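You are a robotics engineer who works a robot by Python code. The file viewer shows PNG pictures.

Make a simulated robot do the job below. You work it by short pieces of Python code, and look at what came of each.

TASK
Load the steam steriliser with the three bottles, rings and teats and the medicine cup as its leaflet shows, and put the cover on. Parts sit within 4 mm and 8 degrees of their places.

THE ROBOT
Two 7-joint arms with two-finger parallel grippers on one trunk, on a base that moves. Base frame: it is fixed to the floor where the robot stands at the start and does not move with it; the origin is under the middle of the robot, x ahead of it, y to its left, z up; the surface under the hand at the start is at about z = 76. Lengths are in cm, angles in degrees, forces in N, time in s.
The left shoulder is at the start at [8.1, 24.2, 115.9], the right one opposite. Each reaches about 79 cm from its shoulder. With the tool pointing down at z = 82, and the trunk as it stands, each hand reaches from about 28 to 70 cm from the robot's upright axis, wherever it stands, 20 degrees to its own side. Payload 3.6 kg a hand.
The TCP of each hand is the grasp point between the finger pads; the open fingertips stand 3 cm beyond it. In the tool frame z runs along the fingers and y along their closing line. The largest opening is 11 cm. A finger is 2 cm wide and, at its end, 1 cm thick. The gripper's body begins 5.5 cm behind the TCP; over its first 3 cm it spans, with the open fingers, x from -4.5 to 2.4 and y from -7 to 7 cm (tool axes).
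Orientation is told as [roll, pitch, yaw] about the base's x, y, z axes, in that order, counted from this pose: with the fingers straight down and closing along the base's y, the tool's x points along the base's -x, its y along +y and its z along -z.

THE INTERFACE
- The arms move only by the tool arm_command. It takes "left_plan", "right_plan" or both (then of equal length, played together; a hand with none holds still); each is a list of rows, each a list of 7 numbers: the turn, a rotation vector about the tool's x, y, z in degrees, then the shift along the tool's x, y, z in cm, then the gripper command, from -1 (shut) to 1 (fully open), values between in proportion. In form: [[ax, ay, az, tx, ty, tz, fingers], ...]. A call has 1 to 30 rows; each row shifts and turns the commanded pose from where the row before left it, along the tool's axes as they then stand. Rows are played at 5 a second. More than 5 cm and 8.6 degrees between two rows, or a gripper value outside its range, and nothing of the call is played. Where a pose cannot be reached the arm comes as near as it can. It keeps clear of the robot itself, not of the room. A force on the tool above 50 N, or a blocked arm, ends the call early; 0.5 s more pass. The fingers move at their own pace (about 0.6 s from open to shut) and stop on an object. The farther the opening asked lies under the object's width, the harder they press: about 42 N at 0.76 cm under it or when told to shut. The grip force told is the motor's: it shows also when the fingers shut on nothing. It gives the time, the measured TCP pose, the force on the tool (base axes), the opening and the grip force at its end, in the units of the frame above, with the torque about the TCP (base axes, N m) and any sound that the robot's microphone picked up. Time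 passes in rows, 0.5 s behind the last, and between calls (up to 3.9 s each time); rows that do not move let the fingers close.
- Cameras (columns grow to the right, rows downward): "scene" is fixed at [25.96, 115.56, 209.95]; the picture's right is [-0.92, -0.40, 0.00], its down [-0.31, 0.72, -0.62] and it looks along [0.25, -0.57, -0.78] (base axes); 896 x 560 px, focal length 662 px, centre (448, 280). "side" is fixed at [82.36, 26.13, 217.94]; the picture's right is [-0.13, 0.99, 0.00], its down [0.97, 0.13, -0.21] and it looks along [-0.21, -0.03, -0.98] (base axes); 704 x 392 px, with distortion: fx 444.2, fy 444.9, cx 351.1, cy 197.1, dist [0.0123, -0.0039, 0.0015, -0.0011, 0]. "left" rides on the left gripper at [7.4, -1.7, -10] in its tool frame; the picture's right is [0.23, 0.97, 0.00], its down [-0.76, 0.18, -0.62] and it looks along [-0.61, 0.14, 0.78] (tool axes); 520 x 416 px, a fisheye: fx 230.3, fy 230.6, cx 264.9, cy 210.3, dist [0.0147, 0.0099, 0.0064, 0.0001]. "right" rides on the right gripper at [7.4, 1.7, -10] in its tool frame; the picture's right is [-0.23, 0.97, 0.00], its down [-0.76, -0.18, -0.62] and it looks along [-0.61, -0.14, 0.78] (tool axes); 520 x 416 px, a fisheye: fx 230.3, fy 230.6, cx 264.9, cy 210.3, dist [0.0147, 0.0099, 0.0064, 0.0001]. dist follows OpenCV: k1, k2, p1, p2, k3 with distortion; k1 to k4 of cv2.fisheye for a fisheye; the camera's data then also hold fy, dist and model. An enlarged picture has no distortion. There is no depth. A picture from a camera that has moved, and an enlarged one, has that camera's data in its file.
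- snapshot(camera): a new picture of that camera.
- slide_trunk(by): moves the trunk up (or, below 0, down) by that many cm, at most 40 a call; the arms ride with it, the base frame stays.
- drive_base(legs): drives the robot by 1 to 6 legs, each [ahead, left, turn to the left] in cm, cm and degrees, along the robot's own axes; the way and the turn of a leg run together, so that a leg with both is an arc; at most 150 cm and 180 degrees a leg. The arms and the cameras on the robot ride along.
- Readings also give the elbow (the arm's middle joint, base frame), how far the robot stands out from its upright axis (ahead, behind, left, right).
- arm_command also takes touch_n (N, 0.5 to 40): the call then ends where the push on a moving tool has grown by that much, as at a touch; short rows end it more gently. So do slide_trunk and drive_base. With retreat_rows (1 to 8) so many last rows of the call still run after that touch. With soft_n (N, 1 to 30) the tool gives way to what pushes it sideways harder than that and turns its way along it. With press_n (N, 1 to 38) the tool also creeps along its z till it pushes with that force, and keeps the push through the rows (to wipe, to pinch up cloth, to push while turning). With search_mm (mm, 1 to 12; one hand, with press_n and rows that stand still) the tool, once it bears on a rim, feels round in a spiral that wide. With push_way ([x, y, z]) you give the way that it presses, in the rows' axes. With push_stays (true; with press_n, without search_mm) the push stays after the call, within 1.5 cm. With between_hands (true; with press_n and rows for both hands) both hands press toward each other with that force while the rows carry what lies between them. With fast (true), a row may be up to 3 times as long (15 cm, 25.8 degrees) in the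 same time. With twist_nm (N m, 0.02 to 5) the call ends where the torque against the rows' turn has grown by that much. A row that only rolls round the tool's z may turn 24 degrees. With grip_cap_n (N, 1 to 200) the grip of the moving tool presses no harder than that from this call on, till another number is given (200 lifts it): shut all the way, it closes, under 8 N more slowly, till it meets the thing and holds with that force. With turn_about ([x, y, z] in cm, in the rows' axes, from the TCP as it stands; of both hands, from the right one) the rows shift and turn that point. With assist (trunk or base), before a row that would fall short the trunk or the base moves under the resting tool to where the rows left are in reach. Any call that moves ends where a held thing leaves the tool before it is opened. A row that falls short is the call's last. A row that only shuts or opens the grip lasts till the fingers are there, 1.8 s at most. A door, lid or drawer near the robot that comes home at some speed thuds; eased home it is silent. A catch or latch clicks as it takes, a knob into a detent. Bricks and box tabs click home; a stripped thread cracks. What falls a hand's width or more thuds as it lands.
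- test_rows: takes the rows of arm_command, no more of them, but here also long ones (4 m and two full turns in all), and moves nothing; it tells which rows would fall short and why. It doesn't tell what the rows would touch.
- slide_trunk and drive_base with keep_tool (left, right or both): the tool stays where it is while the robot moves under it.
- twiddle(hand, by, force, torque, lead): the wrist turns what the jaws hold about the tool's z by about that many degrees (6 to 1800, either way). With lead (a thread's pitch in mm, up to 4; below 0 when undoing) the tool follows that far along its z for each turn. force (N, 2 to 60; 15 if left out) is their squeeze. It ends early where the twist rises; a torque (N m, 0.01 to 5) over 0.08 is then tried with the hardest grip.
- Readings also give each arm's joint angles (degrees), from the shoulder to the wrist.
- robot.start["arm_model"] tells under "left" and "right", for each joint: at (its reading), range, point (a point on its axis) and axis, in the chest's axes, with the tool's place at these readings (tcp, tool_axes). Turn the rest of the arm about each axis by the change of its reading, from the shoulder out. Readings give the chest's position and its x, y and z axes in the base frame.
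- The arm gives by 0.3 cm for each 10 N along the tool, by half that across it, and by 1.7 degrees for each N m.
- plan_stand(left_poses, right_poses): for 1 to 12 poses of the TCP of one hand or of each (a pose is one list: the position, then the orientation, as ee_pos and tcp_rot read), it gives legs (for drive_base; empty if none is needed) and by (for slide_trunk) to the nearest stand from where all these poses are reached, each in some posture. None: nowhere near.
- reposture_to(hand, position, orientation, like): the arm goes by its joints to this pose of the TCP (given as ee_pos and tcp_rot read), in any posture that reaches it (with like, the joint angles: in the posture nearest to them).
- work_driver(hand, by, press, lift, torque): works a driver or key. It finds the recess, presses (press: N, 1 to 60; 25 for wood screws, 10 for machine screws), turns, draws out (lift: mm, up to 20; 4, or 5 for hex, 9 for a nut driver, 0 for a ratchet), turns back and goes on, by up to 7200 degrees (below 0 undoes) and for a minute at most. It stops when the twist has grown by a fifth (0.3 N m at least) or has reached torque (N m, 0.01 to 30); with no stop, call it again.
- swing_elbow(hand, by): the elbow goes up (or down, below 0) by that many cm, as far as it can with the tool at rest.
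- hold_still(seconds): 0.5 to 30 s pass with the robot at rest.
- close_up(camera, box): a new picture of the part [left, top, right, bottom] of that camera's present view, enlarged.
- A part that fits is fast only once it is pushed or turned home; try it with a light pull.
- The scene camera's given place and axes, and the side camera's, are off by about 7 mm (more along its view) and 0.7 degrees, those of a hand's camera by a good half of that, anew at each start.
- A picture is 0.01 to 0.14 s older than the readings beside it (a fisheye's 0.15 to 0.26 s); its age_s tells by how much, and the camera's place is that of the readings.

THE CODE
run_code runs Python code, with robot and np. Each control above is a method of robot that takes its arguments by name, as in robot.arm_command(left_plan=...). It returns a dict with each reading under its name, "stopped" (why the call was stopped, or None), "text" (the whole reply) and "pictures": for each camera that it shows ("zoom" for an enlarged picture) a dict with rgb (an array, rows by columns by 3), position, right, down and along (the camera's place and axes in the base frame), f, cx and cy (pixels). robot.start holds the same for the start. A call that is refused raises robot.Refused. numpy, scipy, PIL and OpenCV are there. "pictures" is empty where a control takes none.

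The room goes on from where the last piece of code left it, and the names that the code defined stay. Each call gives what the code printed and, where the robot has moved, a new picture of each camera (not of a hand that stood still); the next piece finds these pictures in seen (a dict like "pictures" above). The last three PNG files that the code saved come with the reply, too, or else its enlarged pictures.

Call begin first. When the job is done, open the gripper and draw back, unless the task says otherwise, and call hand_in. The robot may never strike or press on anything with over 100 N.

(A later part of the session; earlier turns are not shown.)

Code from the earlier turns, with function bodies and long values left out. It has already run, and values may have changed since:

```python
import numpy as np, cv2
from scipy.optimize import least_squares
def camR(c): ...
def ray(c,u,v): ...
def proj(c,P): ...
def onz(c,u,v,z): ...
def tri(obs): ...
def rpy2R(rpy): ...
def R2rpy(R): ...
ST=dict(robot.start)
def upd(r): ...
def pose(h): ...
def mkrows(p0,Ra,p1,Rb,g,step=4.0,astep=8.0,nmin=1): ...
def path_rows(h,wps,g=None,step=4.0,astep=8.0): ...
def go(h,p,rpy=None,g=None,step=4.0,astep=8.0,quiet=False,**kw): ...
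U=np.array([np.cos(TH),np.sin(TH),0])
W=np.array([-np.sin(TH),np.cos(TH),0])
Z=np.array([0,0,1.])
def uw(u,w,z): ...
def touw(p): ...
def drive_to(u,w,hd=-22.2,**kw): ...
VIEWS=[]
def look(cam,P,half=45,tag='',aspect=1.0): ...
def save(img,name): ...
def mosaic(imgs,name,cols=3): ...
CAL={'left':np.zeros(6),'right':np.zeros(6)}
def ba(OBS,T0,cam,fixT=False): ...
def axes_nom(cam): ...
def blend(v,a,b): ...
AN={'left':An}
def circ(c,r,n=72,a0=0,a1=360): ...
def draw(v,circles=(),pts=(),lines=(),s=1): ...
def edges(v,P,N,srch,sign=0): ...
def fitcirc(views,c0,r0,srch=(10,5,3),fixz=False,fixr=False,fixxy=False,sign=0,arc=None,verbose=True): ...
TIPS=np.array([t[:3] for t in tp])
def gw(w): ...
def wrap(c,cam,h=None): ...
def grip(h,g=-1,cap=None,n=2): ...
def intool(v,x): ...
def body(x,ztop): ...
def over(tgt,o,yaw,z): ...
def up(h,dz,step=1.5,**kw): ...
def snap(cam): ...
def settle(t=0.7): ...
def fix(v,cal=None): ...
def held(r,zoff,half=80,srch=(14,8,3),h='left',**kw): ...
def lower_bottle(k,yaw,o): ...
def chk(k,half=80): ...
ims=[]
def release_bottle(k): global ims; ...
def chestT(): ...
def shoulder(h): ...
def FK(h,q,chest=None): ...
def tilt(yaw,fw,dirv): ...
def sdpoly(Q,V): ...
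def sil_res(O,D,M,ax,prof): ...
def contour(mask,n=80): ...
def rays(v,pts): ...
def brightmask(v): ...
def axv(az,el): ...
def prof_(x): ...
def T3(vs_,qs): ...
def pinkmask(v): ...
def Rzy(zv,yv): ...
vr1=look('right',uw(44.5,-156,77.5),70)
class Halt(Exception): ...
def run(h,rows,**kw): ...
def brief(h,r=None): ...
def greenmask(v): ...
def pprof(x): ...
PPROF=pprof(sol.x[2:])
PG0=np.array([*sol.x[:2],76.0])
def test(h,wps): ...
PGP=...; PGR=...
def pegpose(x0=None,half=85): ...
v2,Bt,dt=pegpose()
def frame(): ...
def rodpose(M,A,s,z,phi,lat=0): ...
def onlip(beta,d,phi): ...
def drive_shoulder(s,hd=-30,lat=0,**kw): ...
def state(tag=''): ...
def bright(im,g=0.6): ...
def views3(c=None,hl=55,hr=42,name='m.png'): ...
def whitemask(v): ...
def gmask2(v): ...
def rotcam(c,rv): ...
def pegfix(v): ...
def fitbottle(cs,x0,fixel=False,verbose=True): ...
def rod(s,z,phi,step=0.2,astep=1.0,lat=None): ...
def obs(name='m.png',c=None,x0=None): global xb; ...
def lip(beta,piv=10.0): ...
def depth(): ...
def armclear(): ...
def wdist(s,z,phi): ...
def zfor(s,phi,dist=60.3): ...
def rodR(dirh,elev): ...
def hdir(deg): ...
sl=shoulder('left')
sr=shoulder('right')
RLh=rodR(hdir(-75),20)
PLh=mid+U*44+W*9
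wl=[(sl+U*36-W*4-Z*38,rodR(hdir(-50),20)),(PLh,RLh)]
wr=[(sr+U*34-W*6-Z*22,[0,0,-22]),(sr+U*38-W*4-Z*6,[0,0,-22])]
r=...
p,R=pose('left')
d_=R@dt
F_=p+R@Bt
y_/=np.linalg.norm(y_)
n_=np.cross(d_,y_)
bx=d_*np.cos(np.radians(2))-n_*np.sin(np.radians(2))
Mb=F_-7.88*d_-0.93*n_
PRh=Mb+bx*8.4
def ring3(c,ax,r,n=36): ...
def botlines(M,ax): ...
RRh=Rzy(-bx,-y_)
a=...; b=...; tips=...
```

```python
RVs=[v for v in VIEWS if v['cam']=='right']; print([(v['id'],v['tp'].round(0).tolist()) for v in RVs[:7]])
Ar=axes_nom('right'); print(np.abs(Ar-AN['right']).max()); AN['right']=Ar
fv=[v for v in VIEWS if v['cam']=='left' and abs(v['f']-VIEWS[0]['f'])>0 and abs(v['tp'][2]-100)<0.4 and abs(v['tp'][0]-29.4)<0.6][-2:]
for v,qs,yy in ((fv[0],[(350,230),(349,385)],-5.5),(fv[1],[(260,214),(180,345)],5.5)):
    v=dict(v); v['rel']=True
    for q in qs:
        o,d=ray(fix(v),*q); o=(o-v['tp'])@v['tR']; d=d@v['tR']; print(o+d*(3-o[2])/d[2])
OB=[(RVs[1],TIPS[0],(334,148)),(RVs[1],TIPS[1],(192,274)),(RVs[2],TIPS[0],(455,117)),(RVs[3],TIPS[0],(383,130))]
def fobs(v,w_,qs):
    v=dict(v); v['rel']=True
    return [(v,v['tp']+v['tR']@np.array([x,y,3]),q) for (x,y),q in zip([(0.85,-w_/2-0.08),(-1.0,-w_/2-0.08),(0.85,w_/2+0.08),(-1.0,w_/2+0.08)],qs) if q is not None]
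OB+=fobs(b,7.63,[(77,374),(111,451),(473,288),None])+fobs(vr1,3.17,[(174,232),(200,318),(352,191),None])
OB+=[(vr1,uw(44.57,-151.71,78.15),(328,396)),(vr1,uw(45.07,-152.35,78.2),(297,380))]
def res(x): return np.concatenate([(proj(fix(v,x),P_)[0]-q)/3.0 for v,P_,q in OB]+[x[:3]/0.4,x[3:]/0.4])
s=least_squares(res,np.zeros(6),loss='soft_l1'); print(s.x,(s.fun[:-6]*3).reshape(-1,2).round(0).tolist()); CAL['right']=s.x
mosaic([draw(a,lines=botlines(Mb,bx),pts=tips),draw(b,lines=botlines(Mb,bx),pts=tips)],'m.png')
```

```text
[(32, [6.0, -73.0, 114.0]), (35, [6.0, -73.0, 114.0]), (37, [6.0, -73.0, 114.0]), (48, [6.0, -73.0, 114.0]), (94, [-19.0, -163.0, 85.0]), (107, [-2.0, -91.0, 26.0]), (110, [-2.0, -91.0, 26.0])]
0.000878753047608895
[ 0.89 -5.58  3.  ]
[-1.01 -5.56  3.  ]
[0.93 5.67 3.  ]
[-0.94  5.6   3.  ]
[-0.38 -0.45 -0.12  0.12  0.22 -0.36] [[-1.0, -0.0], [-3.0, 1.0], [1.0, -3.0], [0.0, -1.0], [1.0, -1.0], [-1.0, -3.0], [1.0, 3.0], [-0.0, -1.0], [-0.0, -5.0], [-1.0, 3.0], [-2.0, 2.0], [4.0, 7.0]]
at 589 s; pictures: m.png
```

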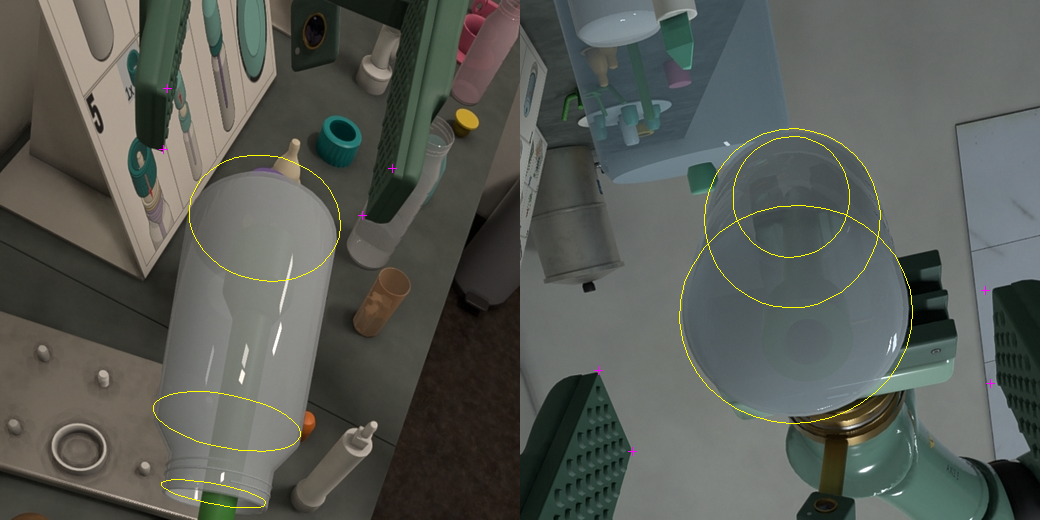

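```python
Mb=Mb-bx*0.25; PRh=Mb+bx*8.4
r=go('right',PRh,RRh,step=0.6,touch_n=3); settle()
b0=look('right',Mb+bx*8,80)
if not r['stopped']:
    grip('right',-1,cap=8,n=6); settle(); brief('right'); brief('left')
    v,x,o=None,None,None
    a=look('left',Mb+bx*4,85); b=look('right',Mb+bx*8,80)
    mosaic([draw(b0,lines=botlines(Mb,bx)),draw(a,lines=botlines(Mb,bx)),draw(b,lines=botlines(Mb,bx))],'m.png')
```

```text
right pos [ 37.48 -60.63 103.89] rot [  1.  -71.9  82.5] F [-0.1 -0.7 -0.9] w 7.63 g 0.0 stop 
right pos [ 37.42 -60.47 103.96] rot [  0.8 -71.4  82.4] F [ 0.6  0.8 -0.4] w 5.07 g 7.4 stop 
right pos [ 37.42 -60.47 103.97] rot [  0.8 -71.4  82.4] F [-0.3  0.6  0.1] w 5.07 g 6.7 stop 
left pos [ 38.88 -48.5  102.75] rot [ 0.  52.9 83.4] F [ 0.8  0.  -0.1] w 1.05 g 21.5 stop
at 596 s; pictures: scene, right, side, m.png
```

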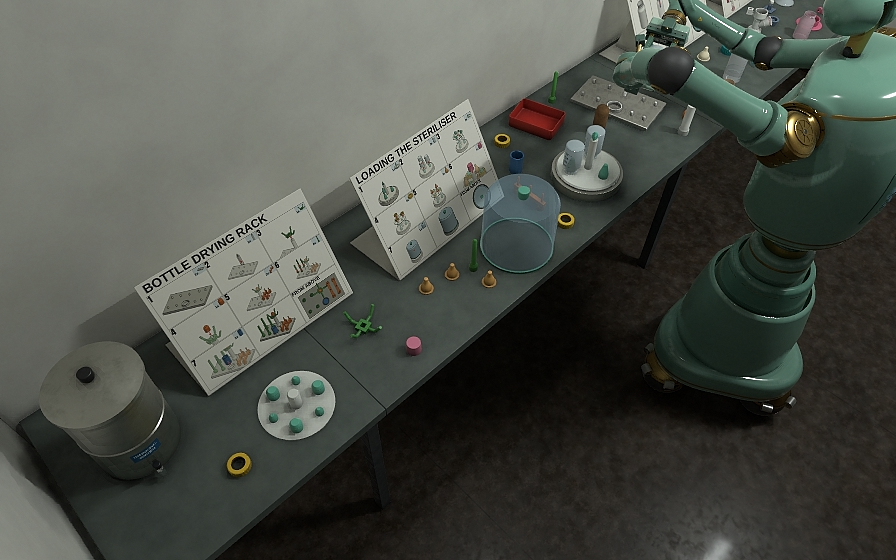

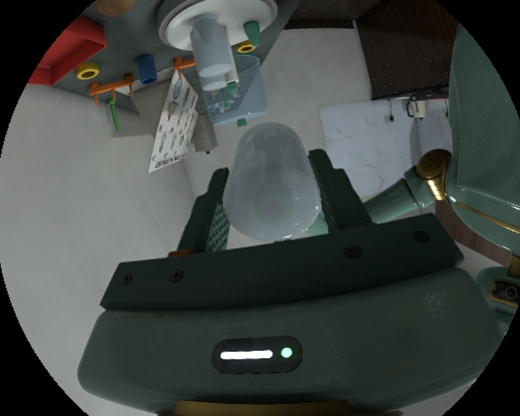

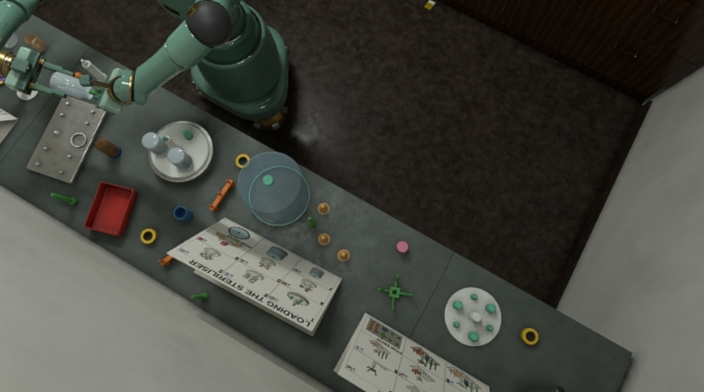

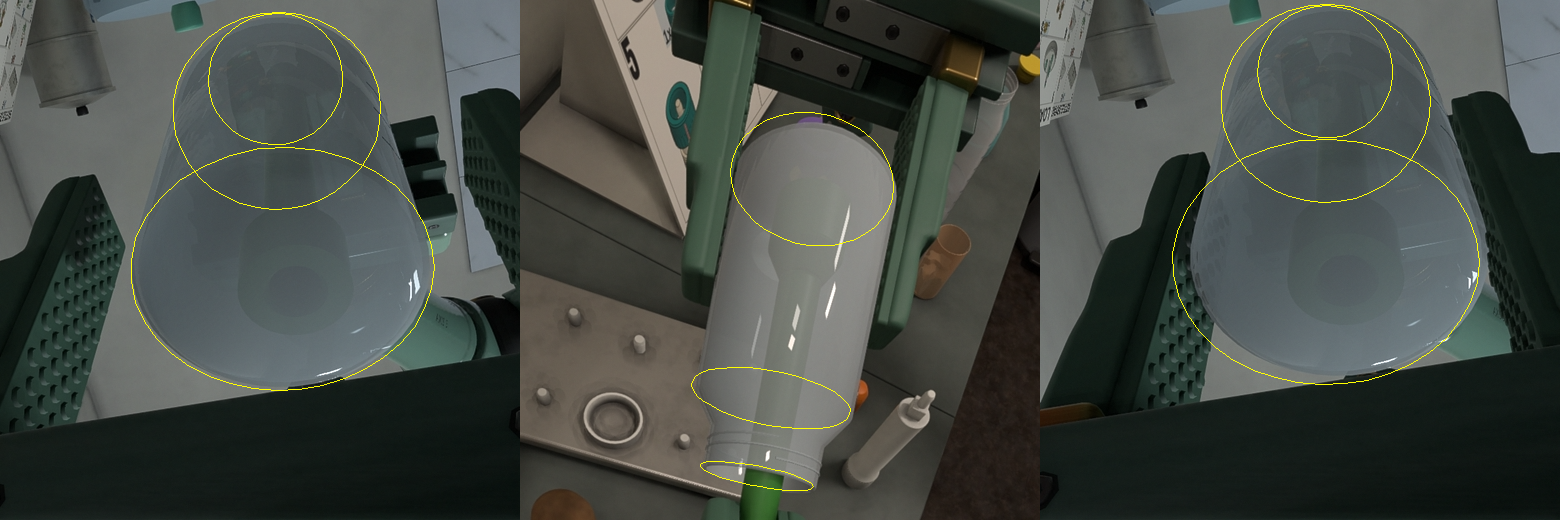

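```python
p,R=pose('left')
# put the peg's thick end on the bottle's axis
F_=p+R@Bt; off=(F_-Mb)-((F_-Mb)@bx)*bx; print(off,np.linalg.norm(off))
r=go('left',p-off*0.55,None,step=0.15,touch_n=2.5)
r=go('left',p-off*0.95-bx*4,None,step=0.25,touch_n=2.5); settle()
a1=look('left',Mb+bx*1,70); b1=look('right',Mb+bx*8,80); brief('right')
if not r['stopped']:
    r=go('left',p-off*0.95-bx*10,None,step=0.25,touch_n=2.5); settle(); brief('right')
a2=look('left',Mb+bx*0,70); b2=look('right',Mb+bx*8,80)
mosaic([draw(a1,lines=botlines(Mb,bx)),draw(b1,lines=botlines(Mb,bx)),draw(a2,lines=botlines(Mb,bx)),draw(b2,lines=botlines(Mb,bx))],'m.png',2)
```

```text
[0.05 0.37 1.16] 1.2143435368227709
left pos [ 38.8  -48.52 102.31] rot [ 0.  52.9 83.4] F [-0.1  0.3 -0.5] w 1.05 g 21.2 stop 
left pos [ 39.11 -45.16 100.25] rot [ 0.  52.9 83.4] F [-0.5 -0.4  0.2] w 1.05 g 21.6 stop 
right pos [ 37.35 -60.4  103.93] rot [  0.8 -71.4  82.4] F [ 0.5 -0.3  0. ] w 5.07 g 7.4 stop 
left pos [ 40.03 -39.3   98.78] rot [ 0.  52.9 83.4] F [-0.9  0.  -0.4] w 1.05 g 21.5 stop 
right pos [ 37.34 -60.39 103.93] rot [  0.8 -71.4  82.4] F [-1.  -0.3 -0.1] w 5.07 g 6.9 stop
at 608 s; pictures: scene, left, side, m.png
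```

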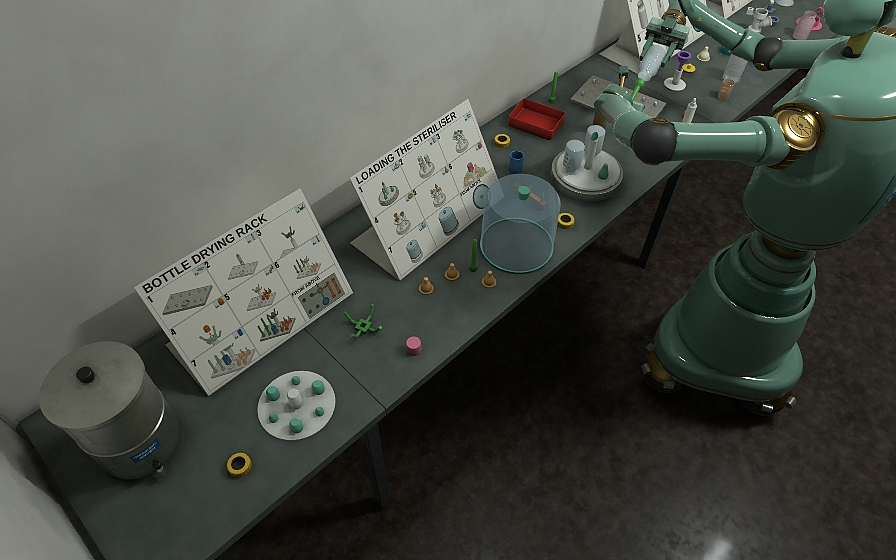

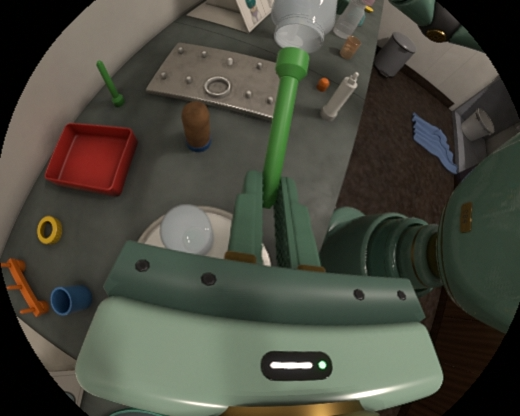

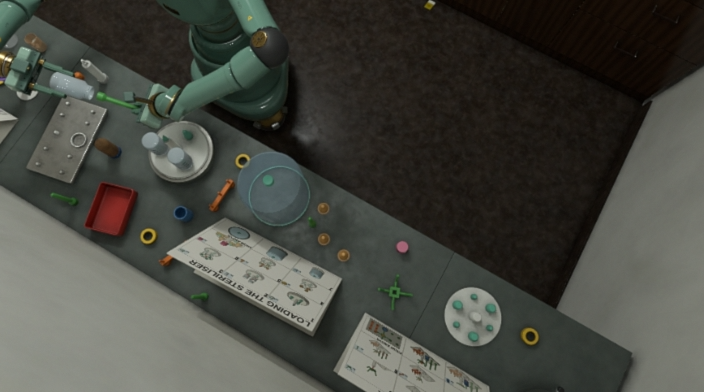

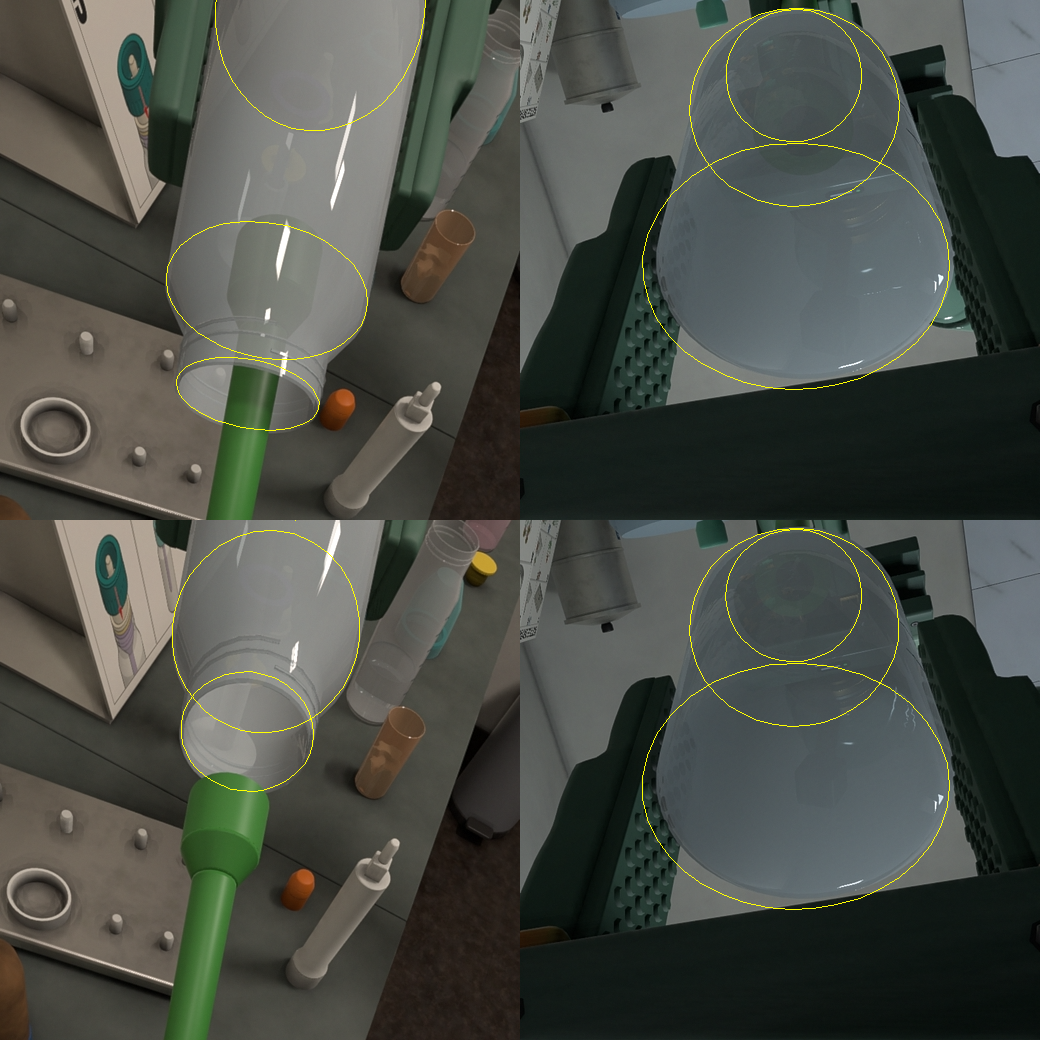

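```python
p,R=pose('left'); go('left',p+Z*8,None,step=1.5); print(ST['left_joint angles'])
wl=[(uw(50,-8,112),rodR(hdir(-75),-20))]
if test('left',wl): r=run('left',path_rows('left',wl,step=2,astep=4)); brief('left',r); print(ST['left_joint angles'],touw(np.array(ST['left_elbow'])))
wr=[(uw(55,-48,108),[0,0,83]),(uw(54,-50,108),[0,0,-22])]
if test('right',wr): r=run('right',path_rows('right',wr,step=1.0,astep=2.5)); brief('right',r); print(ST['right_joint angles'],touw(np.array(ST['right_elbow'])))
v,x,o=held(2.52,-0.4,h='right'); save(draw(v,body(x,0)),'m.png')
```

```text
left pos [ 39.96 -39.42 106.68] rot [ 0.  52.9 83.5] F [-0.5 -0.3 -0.2] w 1.05 g 20.9 stop 
[131.3, 62.1, -125.3, 111.8, -49.0, 43.5, -65.7]
every row is in reach
left pos [ 43.26 -26.12 112.08] rot [-0.2 13.1 82.8] F [ 0.5  0.6 -0.6] w 1.05 g 21.3 stop 
[145.4, 60.2, -123.8, 100.7, -90.6, 100.4, -71.7] [ 23.54  10.23 127.72]
every row is in reach
right pos [ 31.21 -66.63 107.93] rot [  0.5   0.  -21.7] F [ 0.  -0.8  0.4] w 5.07 g 7.2 stop 
[118.7, 24.7, -98.6, 88.4, 142.8, -109.3, 97.3] [ 38.65 -74.38 126.04]
in tool [ 0.03  0.02 -0.83] world [ 31.21 -66.59 108.75] w 5.07
at 629 s; pictures: scene, right, left, side, m.png
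```

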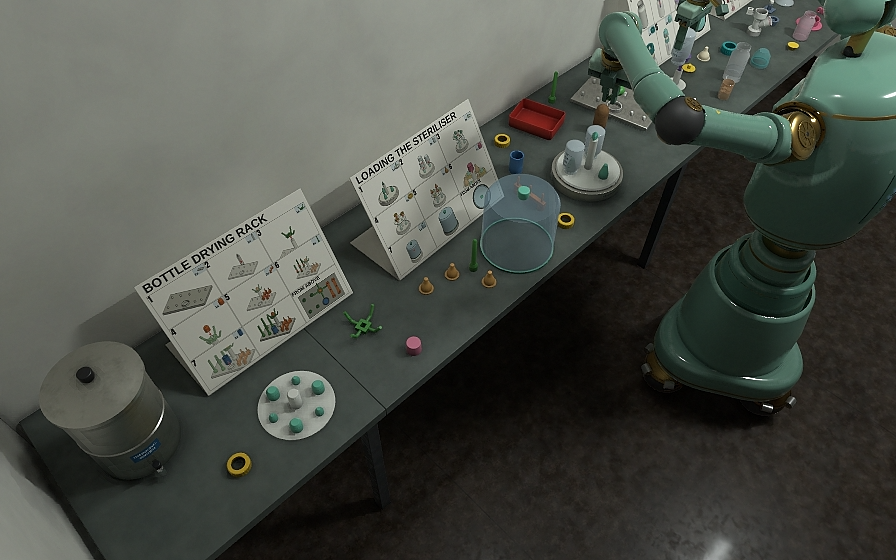

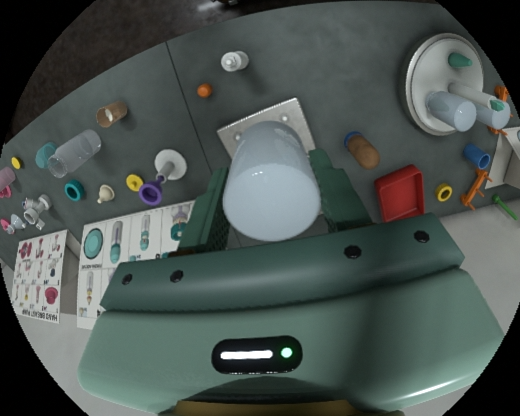

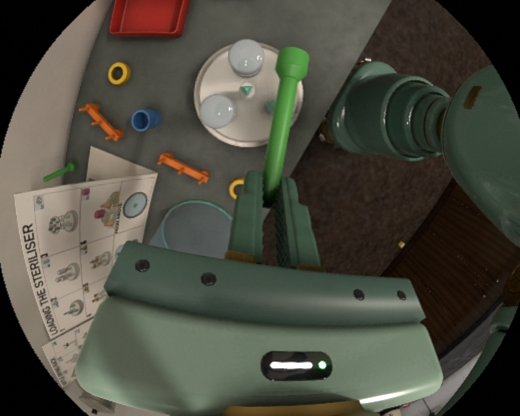

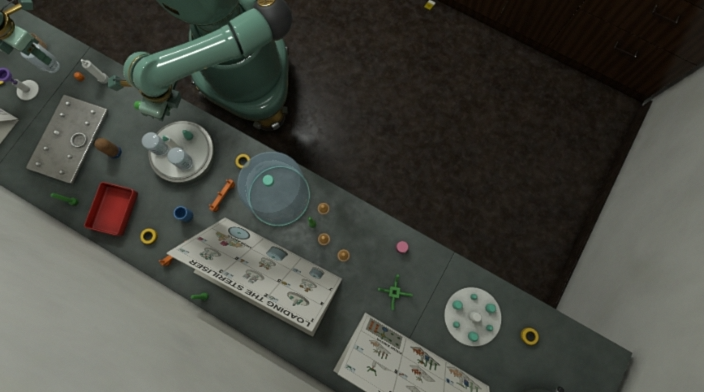

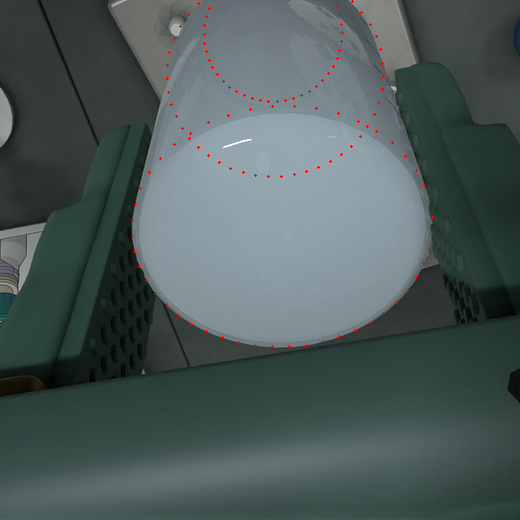

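```python
drive_to(2,-6,touch_n=8); settle(); brief('right')
o=np.array([0.0,0,-0.5])
go('right',over(TIPS[0],o,-22,105),[0,0,-22],step=0.8)
go('right',over(TIPS[0],o,-22,96.5),[0,0,-22],step=0.6,touch_n=4); settle()
p,R=pose('right'); v=look('right',p+R@np.array([0,0,2.5]),80); v['rel']=True
x=fitcirc([v],p+R@np.array([0,0,-0.55]),2.52,fixr=True,srch=(8,5,3),sign=-1); o=intool(v,x); print(o)
a=look('left',[*TIPS[0][:2],89],32)
s_=look('scene',[*TIPS[0][:2],88],32)
mosaic([draw(v,body(x,0)),draw(a,body(x,0)+[(TIPS[0],0.5)]),s_['rgb'][20:540,188:708]],'m.png')
```

```text
base [ 2.06 -6.76] -22.4 None
right pos [ 43.4  -36.33 107.92] rot [  0.4  -0.1 -21.9] F [ 1.   0.7 -0.4] w 5.07 g 7.4 stop 
right pos [ 40.42 -32.13 104.98] rot [ -0.2   0.3 -21.8] F [-0.1 -1.1 -0.4] w 5.07 g 7.1 stop 
right pos [ 40.62 -32.19  96.43] rot [ -0.1  -0.3 -21.9] F [-0.7  0.4 -0.4] w 5.07 g 7.5 stop 
circle [ 40.53 -32.22  97.22   2.52] n 52 med 0.018
[ 0.07  0.02 -0.77]
at 643 s; pictures: scene, right, left, side, m.png
```

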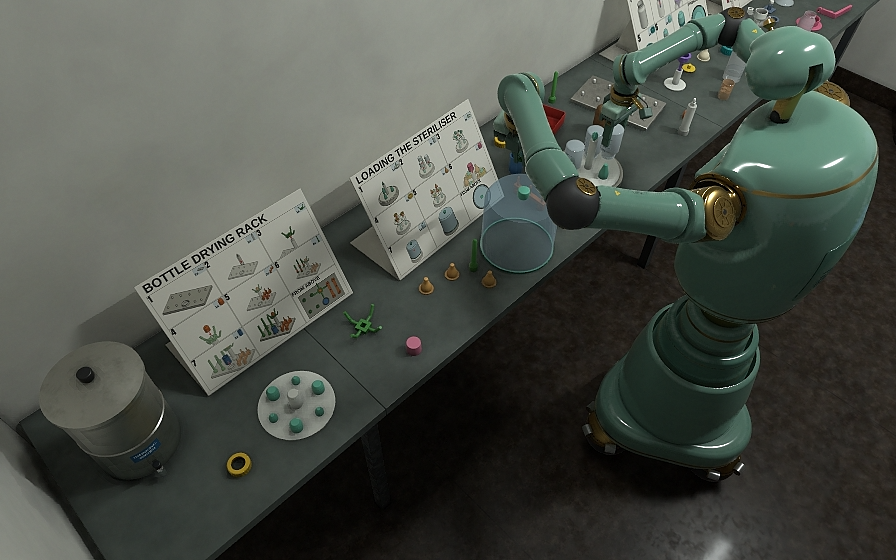

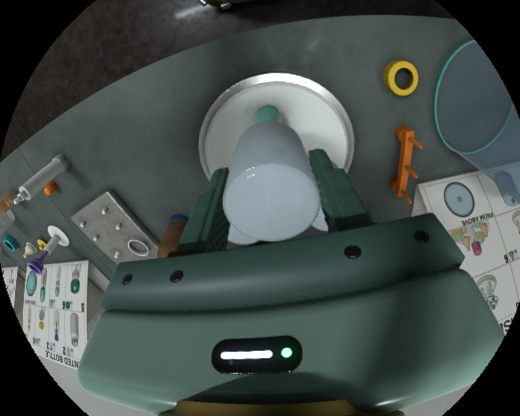

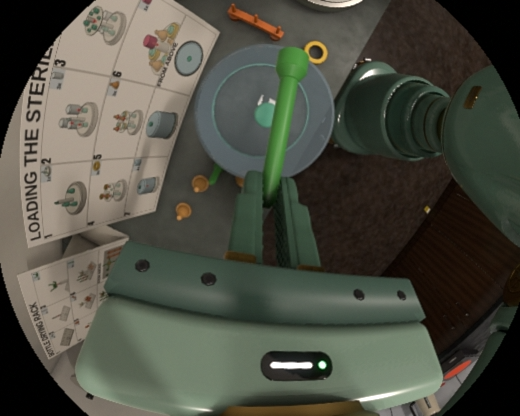

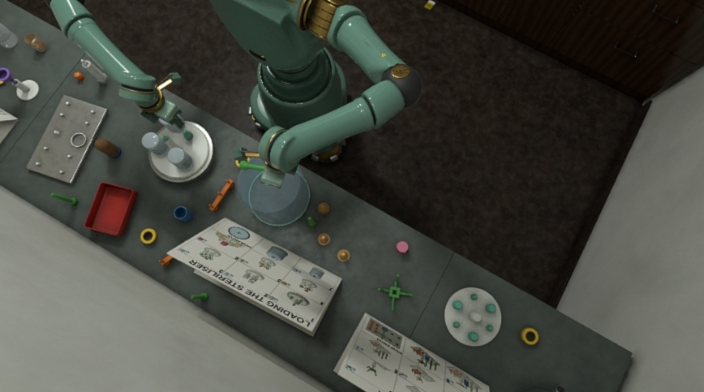

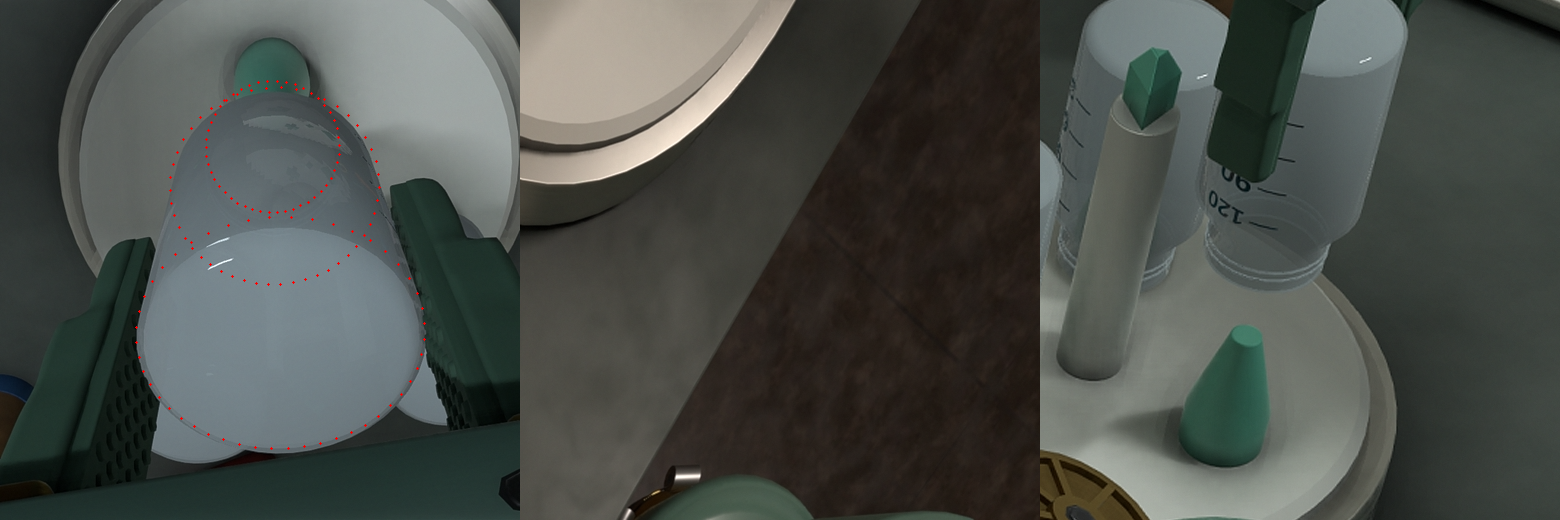

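```python
x=fitcirc([v],p+R@np.array([-0.2,0,-0.55]),2.52,fixr=True,srch=(5,4,3),sign=-1); o=intool(v,x); print(o)
o=np.array([np.clip(o[0],-0.25,-0.05),0,o[2]]); zt=89.38+o[2]
r=go('right',over(TIPS[0],o,-22,zt+0.9),[0,0,-22],step=0.4,touch_n=3)
if not r['stopped']: r=go('right',over(TIPS[0],o,-22,zt-0.6),[0,0,-22],step=0.12,touch_n=2)
settle(); brief('right'); print(zt)
p,R=pose('right'); v=look('right',p+R@np.array([0,0,2.5]),80)
x=fitcirc([v],p+R@o,2.52,fixr=True,srch=(5,4,3),sign=-1); print(x[:2]-TIPS[0][:2],x[2])
s_=look('scene',[*TIPS[0][:2],85],28)
mosaic([draw(v,body(x,0)),s_['rgb'][20:540,188:708]],'m.png')
```

```text
circle [ 40.74 -32.37  97.1    2.52] n 80 med 0.016
[-0.18 -0.03 -0.65]
right pos [ 40.38 -32.1   89.53] rot [  0.2  -0.2 -22.2] F [-0.2  0.4 -0.1] w 5.07 g 6.9 stop 
right pos [ 40.34 -32.17  88.72] rot [ -0.2   0.4 -22.3] F [-0.3 -0.1 -0.7] w 5.07 g 7.1 stop stopped in row 10 (right hand): the force on the tool changed by as much as was asked; the
right pos [ 40.28 -31.98  88.73] rot [ -0.2   0.4 -22.3] F [ 1.1  0.9 -0.4] w 5.07 g 6.9 stop 
88.73238321951783
circle [ 40.36 -32.09  89.4    2.52] n 83 med 0.016
[-0.17  0.1 ] 89.39999486968001
at 650 s; pictures: scene, right, side, m.png
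```

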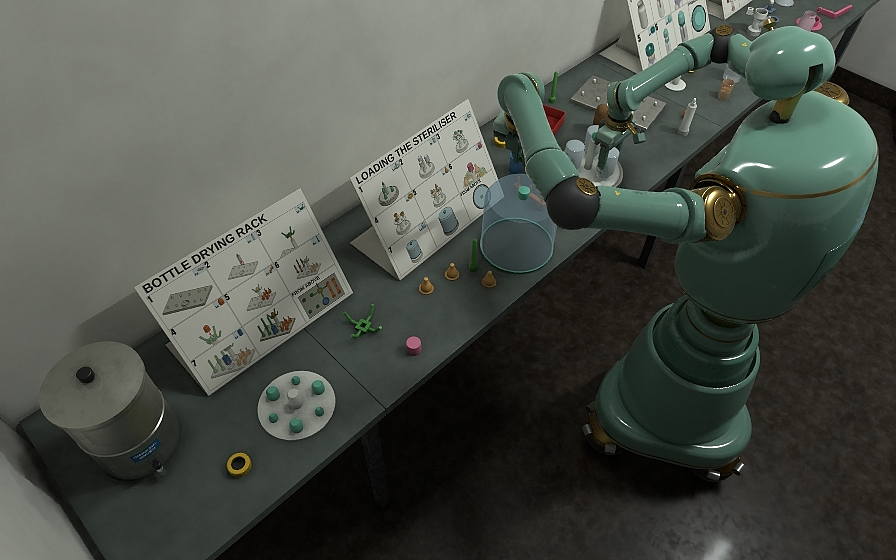

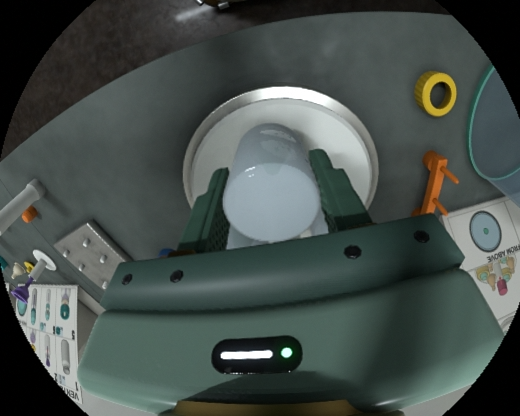

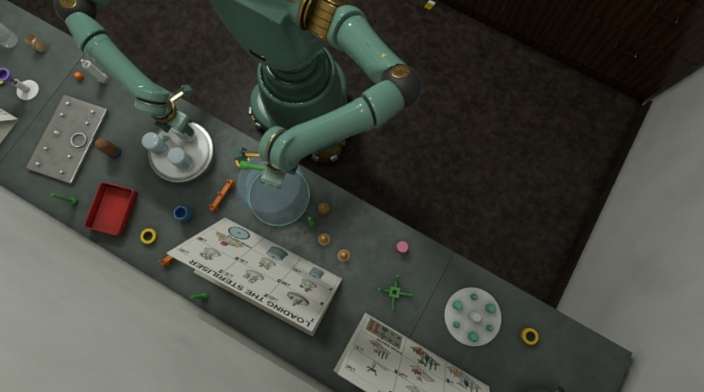

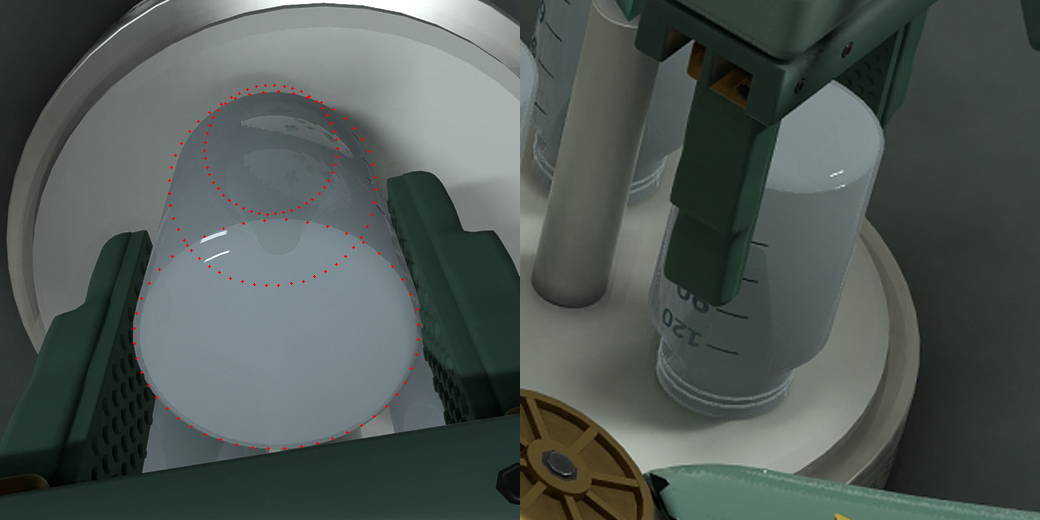

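```python
def chk(k,half=80,h='left'):
    settle(0.6); v=look(h,[*TIPS[k][:2],88],half); x=fitcirc([v],[*TIPS[k][:2],89.35],2.52,fixr=True,srch=(10,6,3),sign=-1,verbose=False); print('bottle',x[:2]-TIPS[k][:2],x[2]); ims.append(draw(v,body(x,0))); return x
ims=[]; okk=True
for w_ in (5.6,6.3,8.3):
    grip('right',gw(w_),n=2); x=chk(0,h='right')
    if np.linalg.norm(x[:2]-TIPS[0][:2])>0.33 or abs(x[2]-89.35)>0.3: okk=False; break
if okk:
    for dz in (1,1.5,3):
        up('right',dz,0.3); x=chk(0,h='right')
        if np.linalg.norm(x[:2]-TIPS[0][:2])>0.38 or abs(x[2]-89.35)>0.4: okk=False; break
print(okk); mosaic(ims,'m.png')
```

```text
right pos [ 40.29 -32.04  88.56] rot [ -0.2   0.4 -22.1] F [-0.3  0.1  0.7] w 5.57 g 0.2 stop 
bottle [-0.03 -0.11] 89.23912248741144
right pos [ 40.34 -32.04  88.73] rot [ -0.2   0.3 -22.2] F [ 0.2 -0.7  0.4] w 6.27 g 0.1 stop 
bottle [ 0.03 -0.09] 89.2933327700383
right pos [ 40.3  -31.99  88.72] rot [ -0.2   0.3 -22.1] F [-0.1 -0.3 -0.4] w 8.29 g 0.0 stop 
bottle [ 0.05 -0.09] 89.26605615396778
right pos [ 40.49 -32.18  89.74] rot [ -0.2   0.3 -22.2] F [-0.2  1.1 -0.2] w 8.29 g 0.1 stop 
bottle [ 0.17 -0.11] 89.27671521874187
right pos [ 40.53 -32.01  91.11] rot [ -0.2   0.3 -22.2] F [-0.1  0.5 -0.2] w 8.29 g 0.0 stop 
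bottle [ 0.18 -0.11] 89.10835009269798
right pos [ 40.16 -32.24  94.28] rot [ -0.2   0.3 -22.1] F [-1.   0.6  0.4] w 8.29 g 0.0 stop 
bottle [ 0.04 -0.21] 89.0458729189884
True
at 661 s; pictures: scene, right, side, m.png
```

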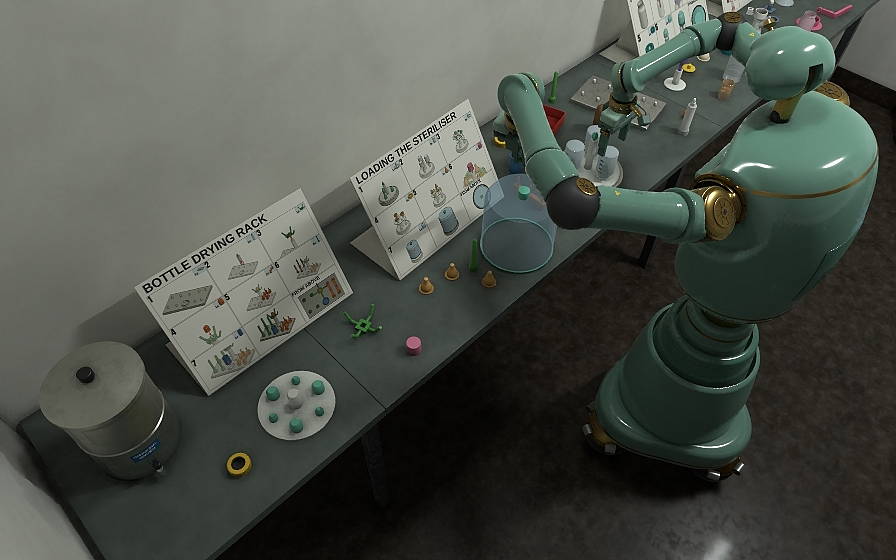

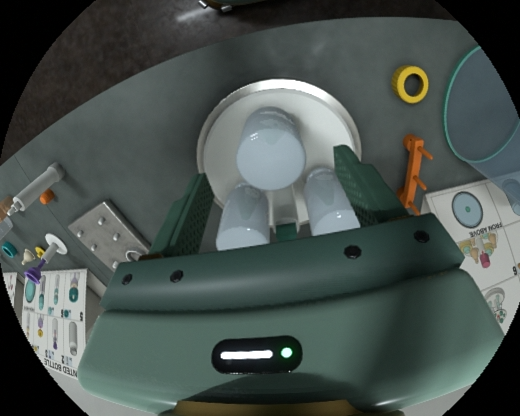

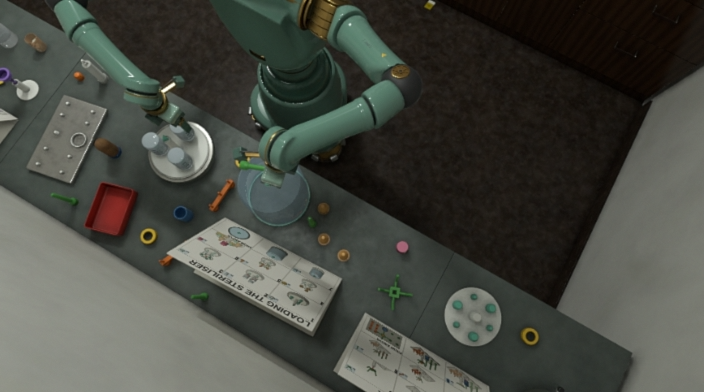

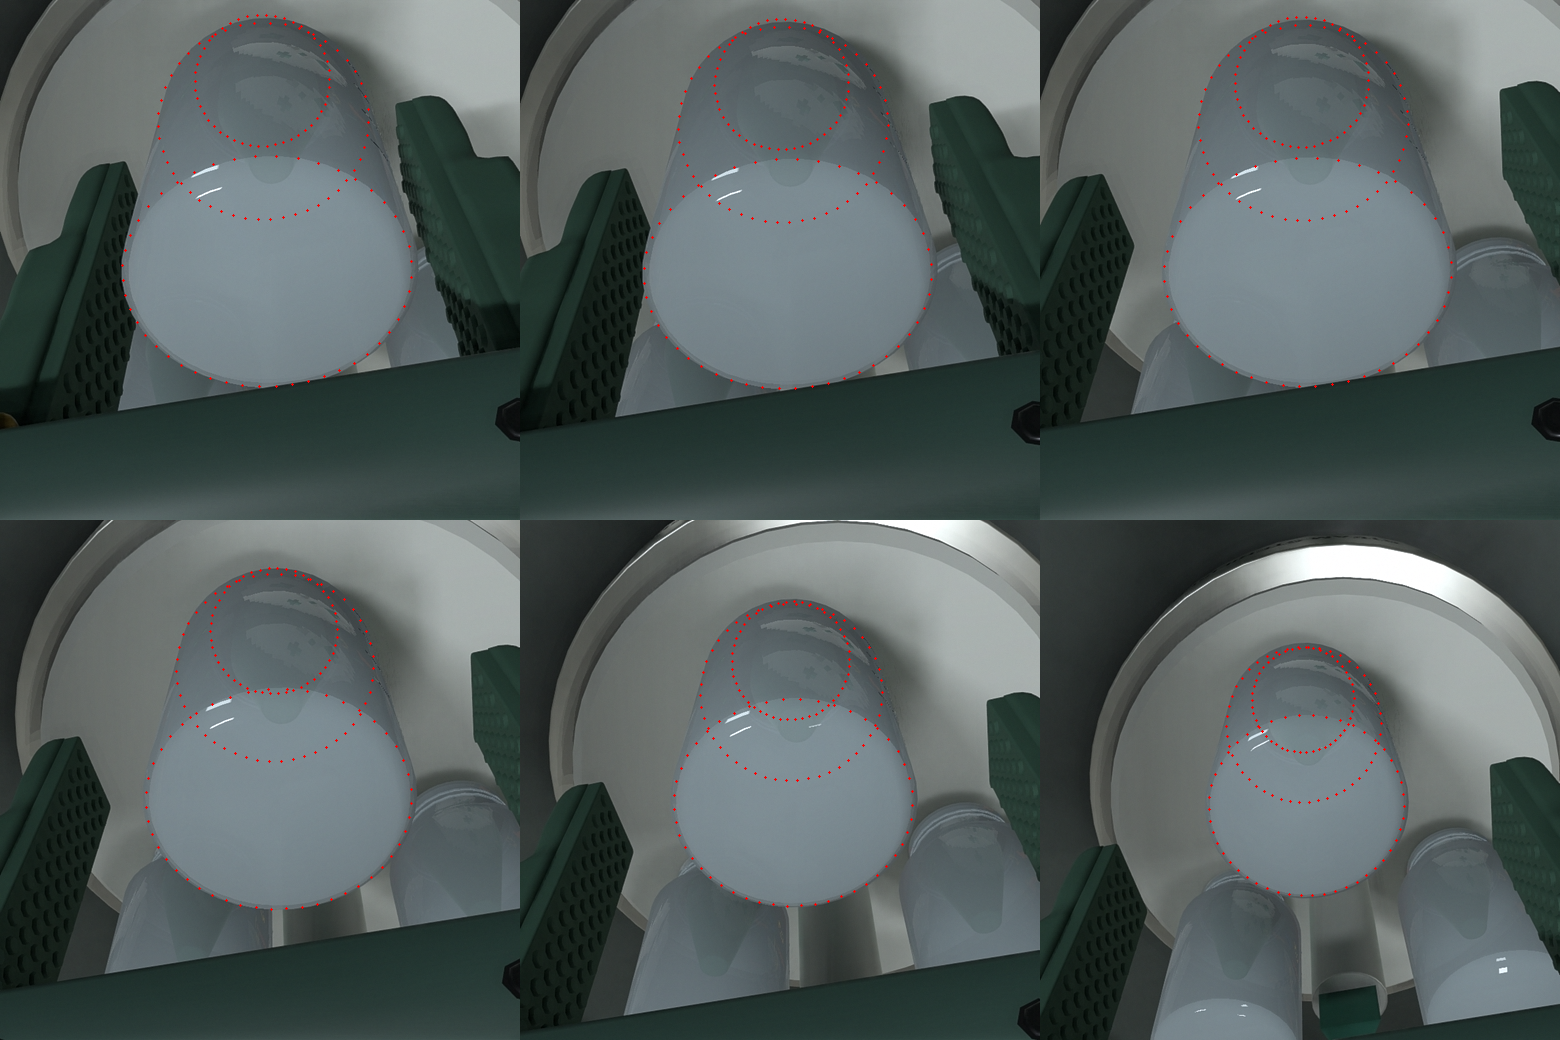

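```python
up('right',16,2.5)
go('right',shoulder('right')+U*30-W*3-Z*4,[0,0,-22],g=1,step=4)
drive_to(-12,-52,touch_n=10); settle(); print(touw(pose('left')[0]),ST['left_joint angles'])
v2,Bt2,dt2=pegpose()
wl=[(uw(42,-24,110),[0,0,30]),(uw(46,-33,106),[0,0,-22]),(PGP+Z*10,PGR),(PGP,PGR)]
test('left',wl)
```

```text
right pos [ 40.41 -31.92 110.25] rot [ -0.2   0.3 -22.2] F [-0.8 -0.1  0.2] w 8.29 g 0.2 stop 
right pos [ 24.25 -46.99 112.55] rot [  0.2   0.  -22.1] F [-0.3 -0.6 -0.4] w 10.99 g 0.1 stop 
base [-11.35 -52.04] -21.7 None
[ 36.19 -19.77 112.14] [145.1, 60.1, -123.9, 100.7, -90.6, 100.0, -71.6]
peg [-0.73  0.07 -0.08  0.01] B [ 8.59 -0.05  7.75] d [0.83 0.   0.55] err 0.106
left hand would fall short: row 4 (row 4: joint 3, 5 at its end (1 is at the shoulder); short by 10.1 cm and 1.0 degrees; another posture of the arm reaches the last pose; with assist the robot looks for a place from which the rows are in reach)
at 676 s; pictures: scene, right, left, side, 843_zoom.png
```

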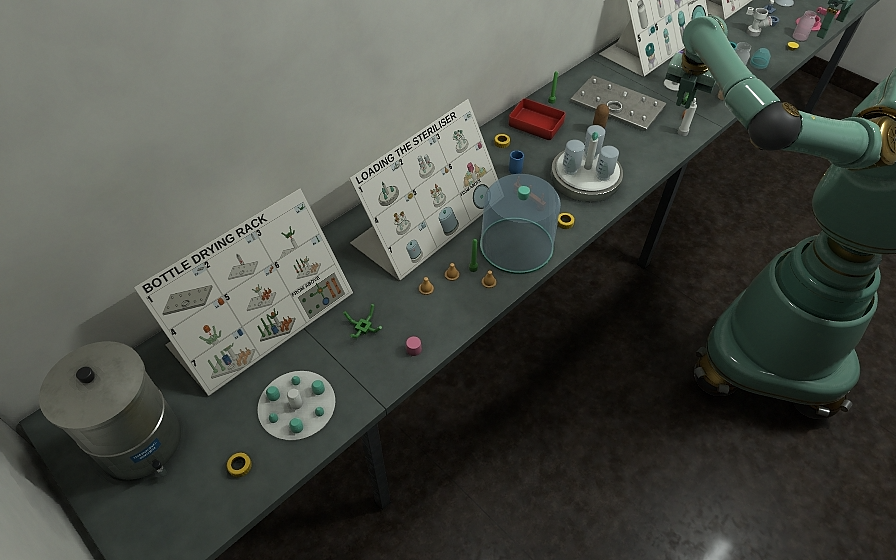

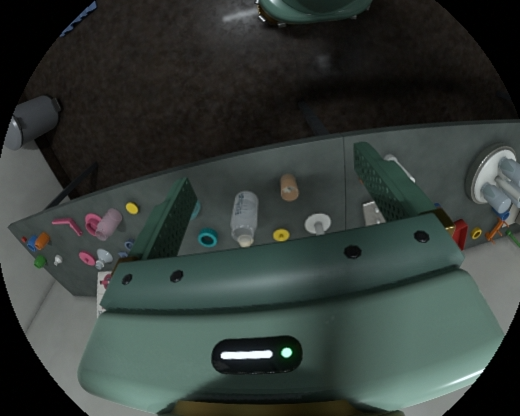

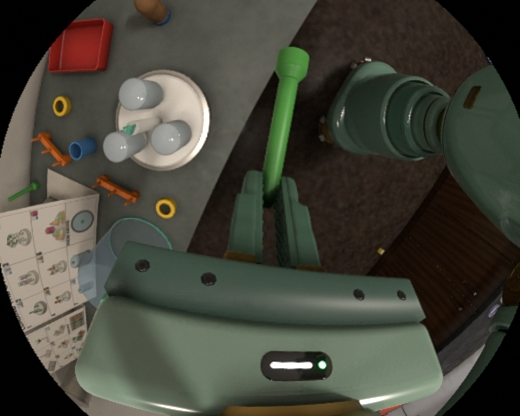

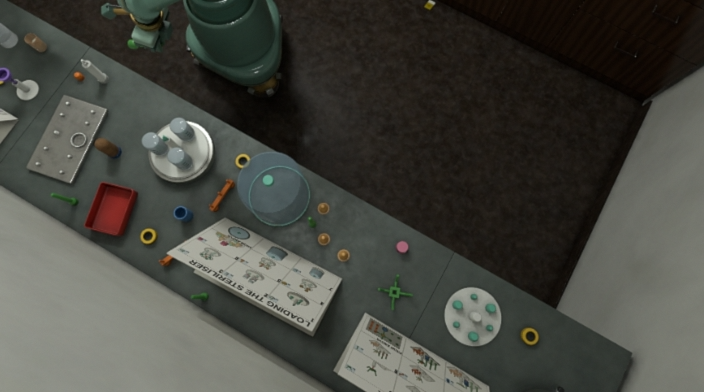

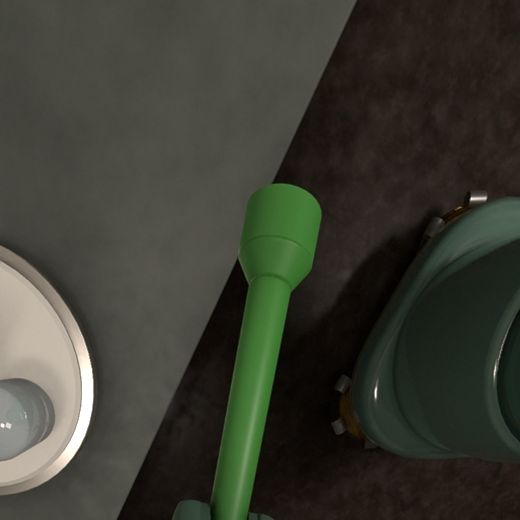

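```python
go('left',uw(42,-24,120),None,step=2.5)
tp_=uw(52,-30,118)
r=upd(robot.reposture_to(hand='left',position=[float(a) for a in tp_],orientation=[0,-45,-22],like=[110,45,-110,115,60,-75,116])); brief('left',r); print(ST['left_joint angles'])
if not r['stopped'] and test('left',[(PGP+Z*10,PGR),(PGP,PGR)]):
    v2,Bt2,dt2=pegpose()
    go('left',PGP+Z*10,PGR,step=2,astep=4)
    r=go('left',PGP+Z*0.8,PGR,step=0.8,touch_n=3)
    if not r['stopped']: r=go('left',PGP-Z*0.4,PGR,step=0.08,touch_n=2)
    settle(); brief('left'); v=look('left',PG0+Z*5,80); save(draw(v,[(PG0,PPROF[0][1])]),'m.png')
```

```text
left pos [ 29.85 -38.14 119.99] rot [-0.2 12.9 83. ] F [ 0.4  0.4 -1. ] w 1.05 g 21.6 stop 
Traceback (most recent call last):
  File "code83", line 4, in <module>
    r=upd(robot.reposture_to(hand='left',position=[float(a) for a in tp_],orientation=[0,-45,-22],like=[110,45,-110,115,60,-75,116])); brief('left',r); print(ST['left_joint angles'])
          ~~~~~~~~~~~~~~~~~~^^^^^^^^^^^^^^^^^^^^^^^^^^^^^^^^^^^^^^^^^^^^^^^^^^^^^^^^^^^^^^^^^^^^^^^^^^^^^^^^^^^^^^^^^^^^^^^^^^^^^^^^
Refused: it found no way there; nothing moved
at 677 s; pictures: scene, left, side
```

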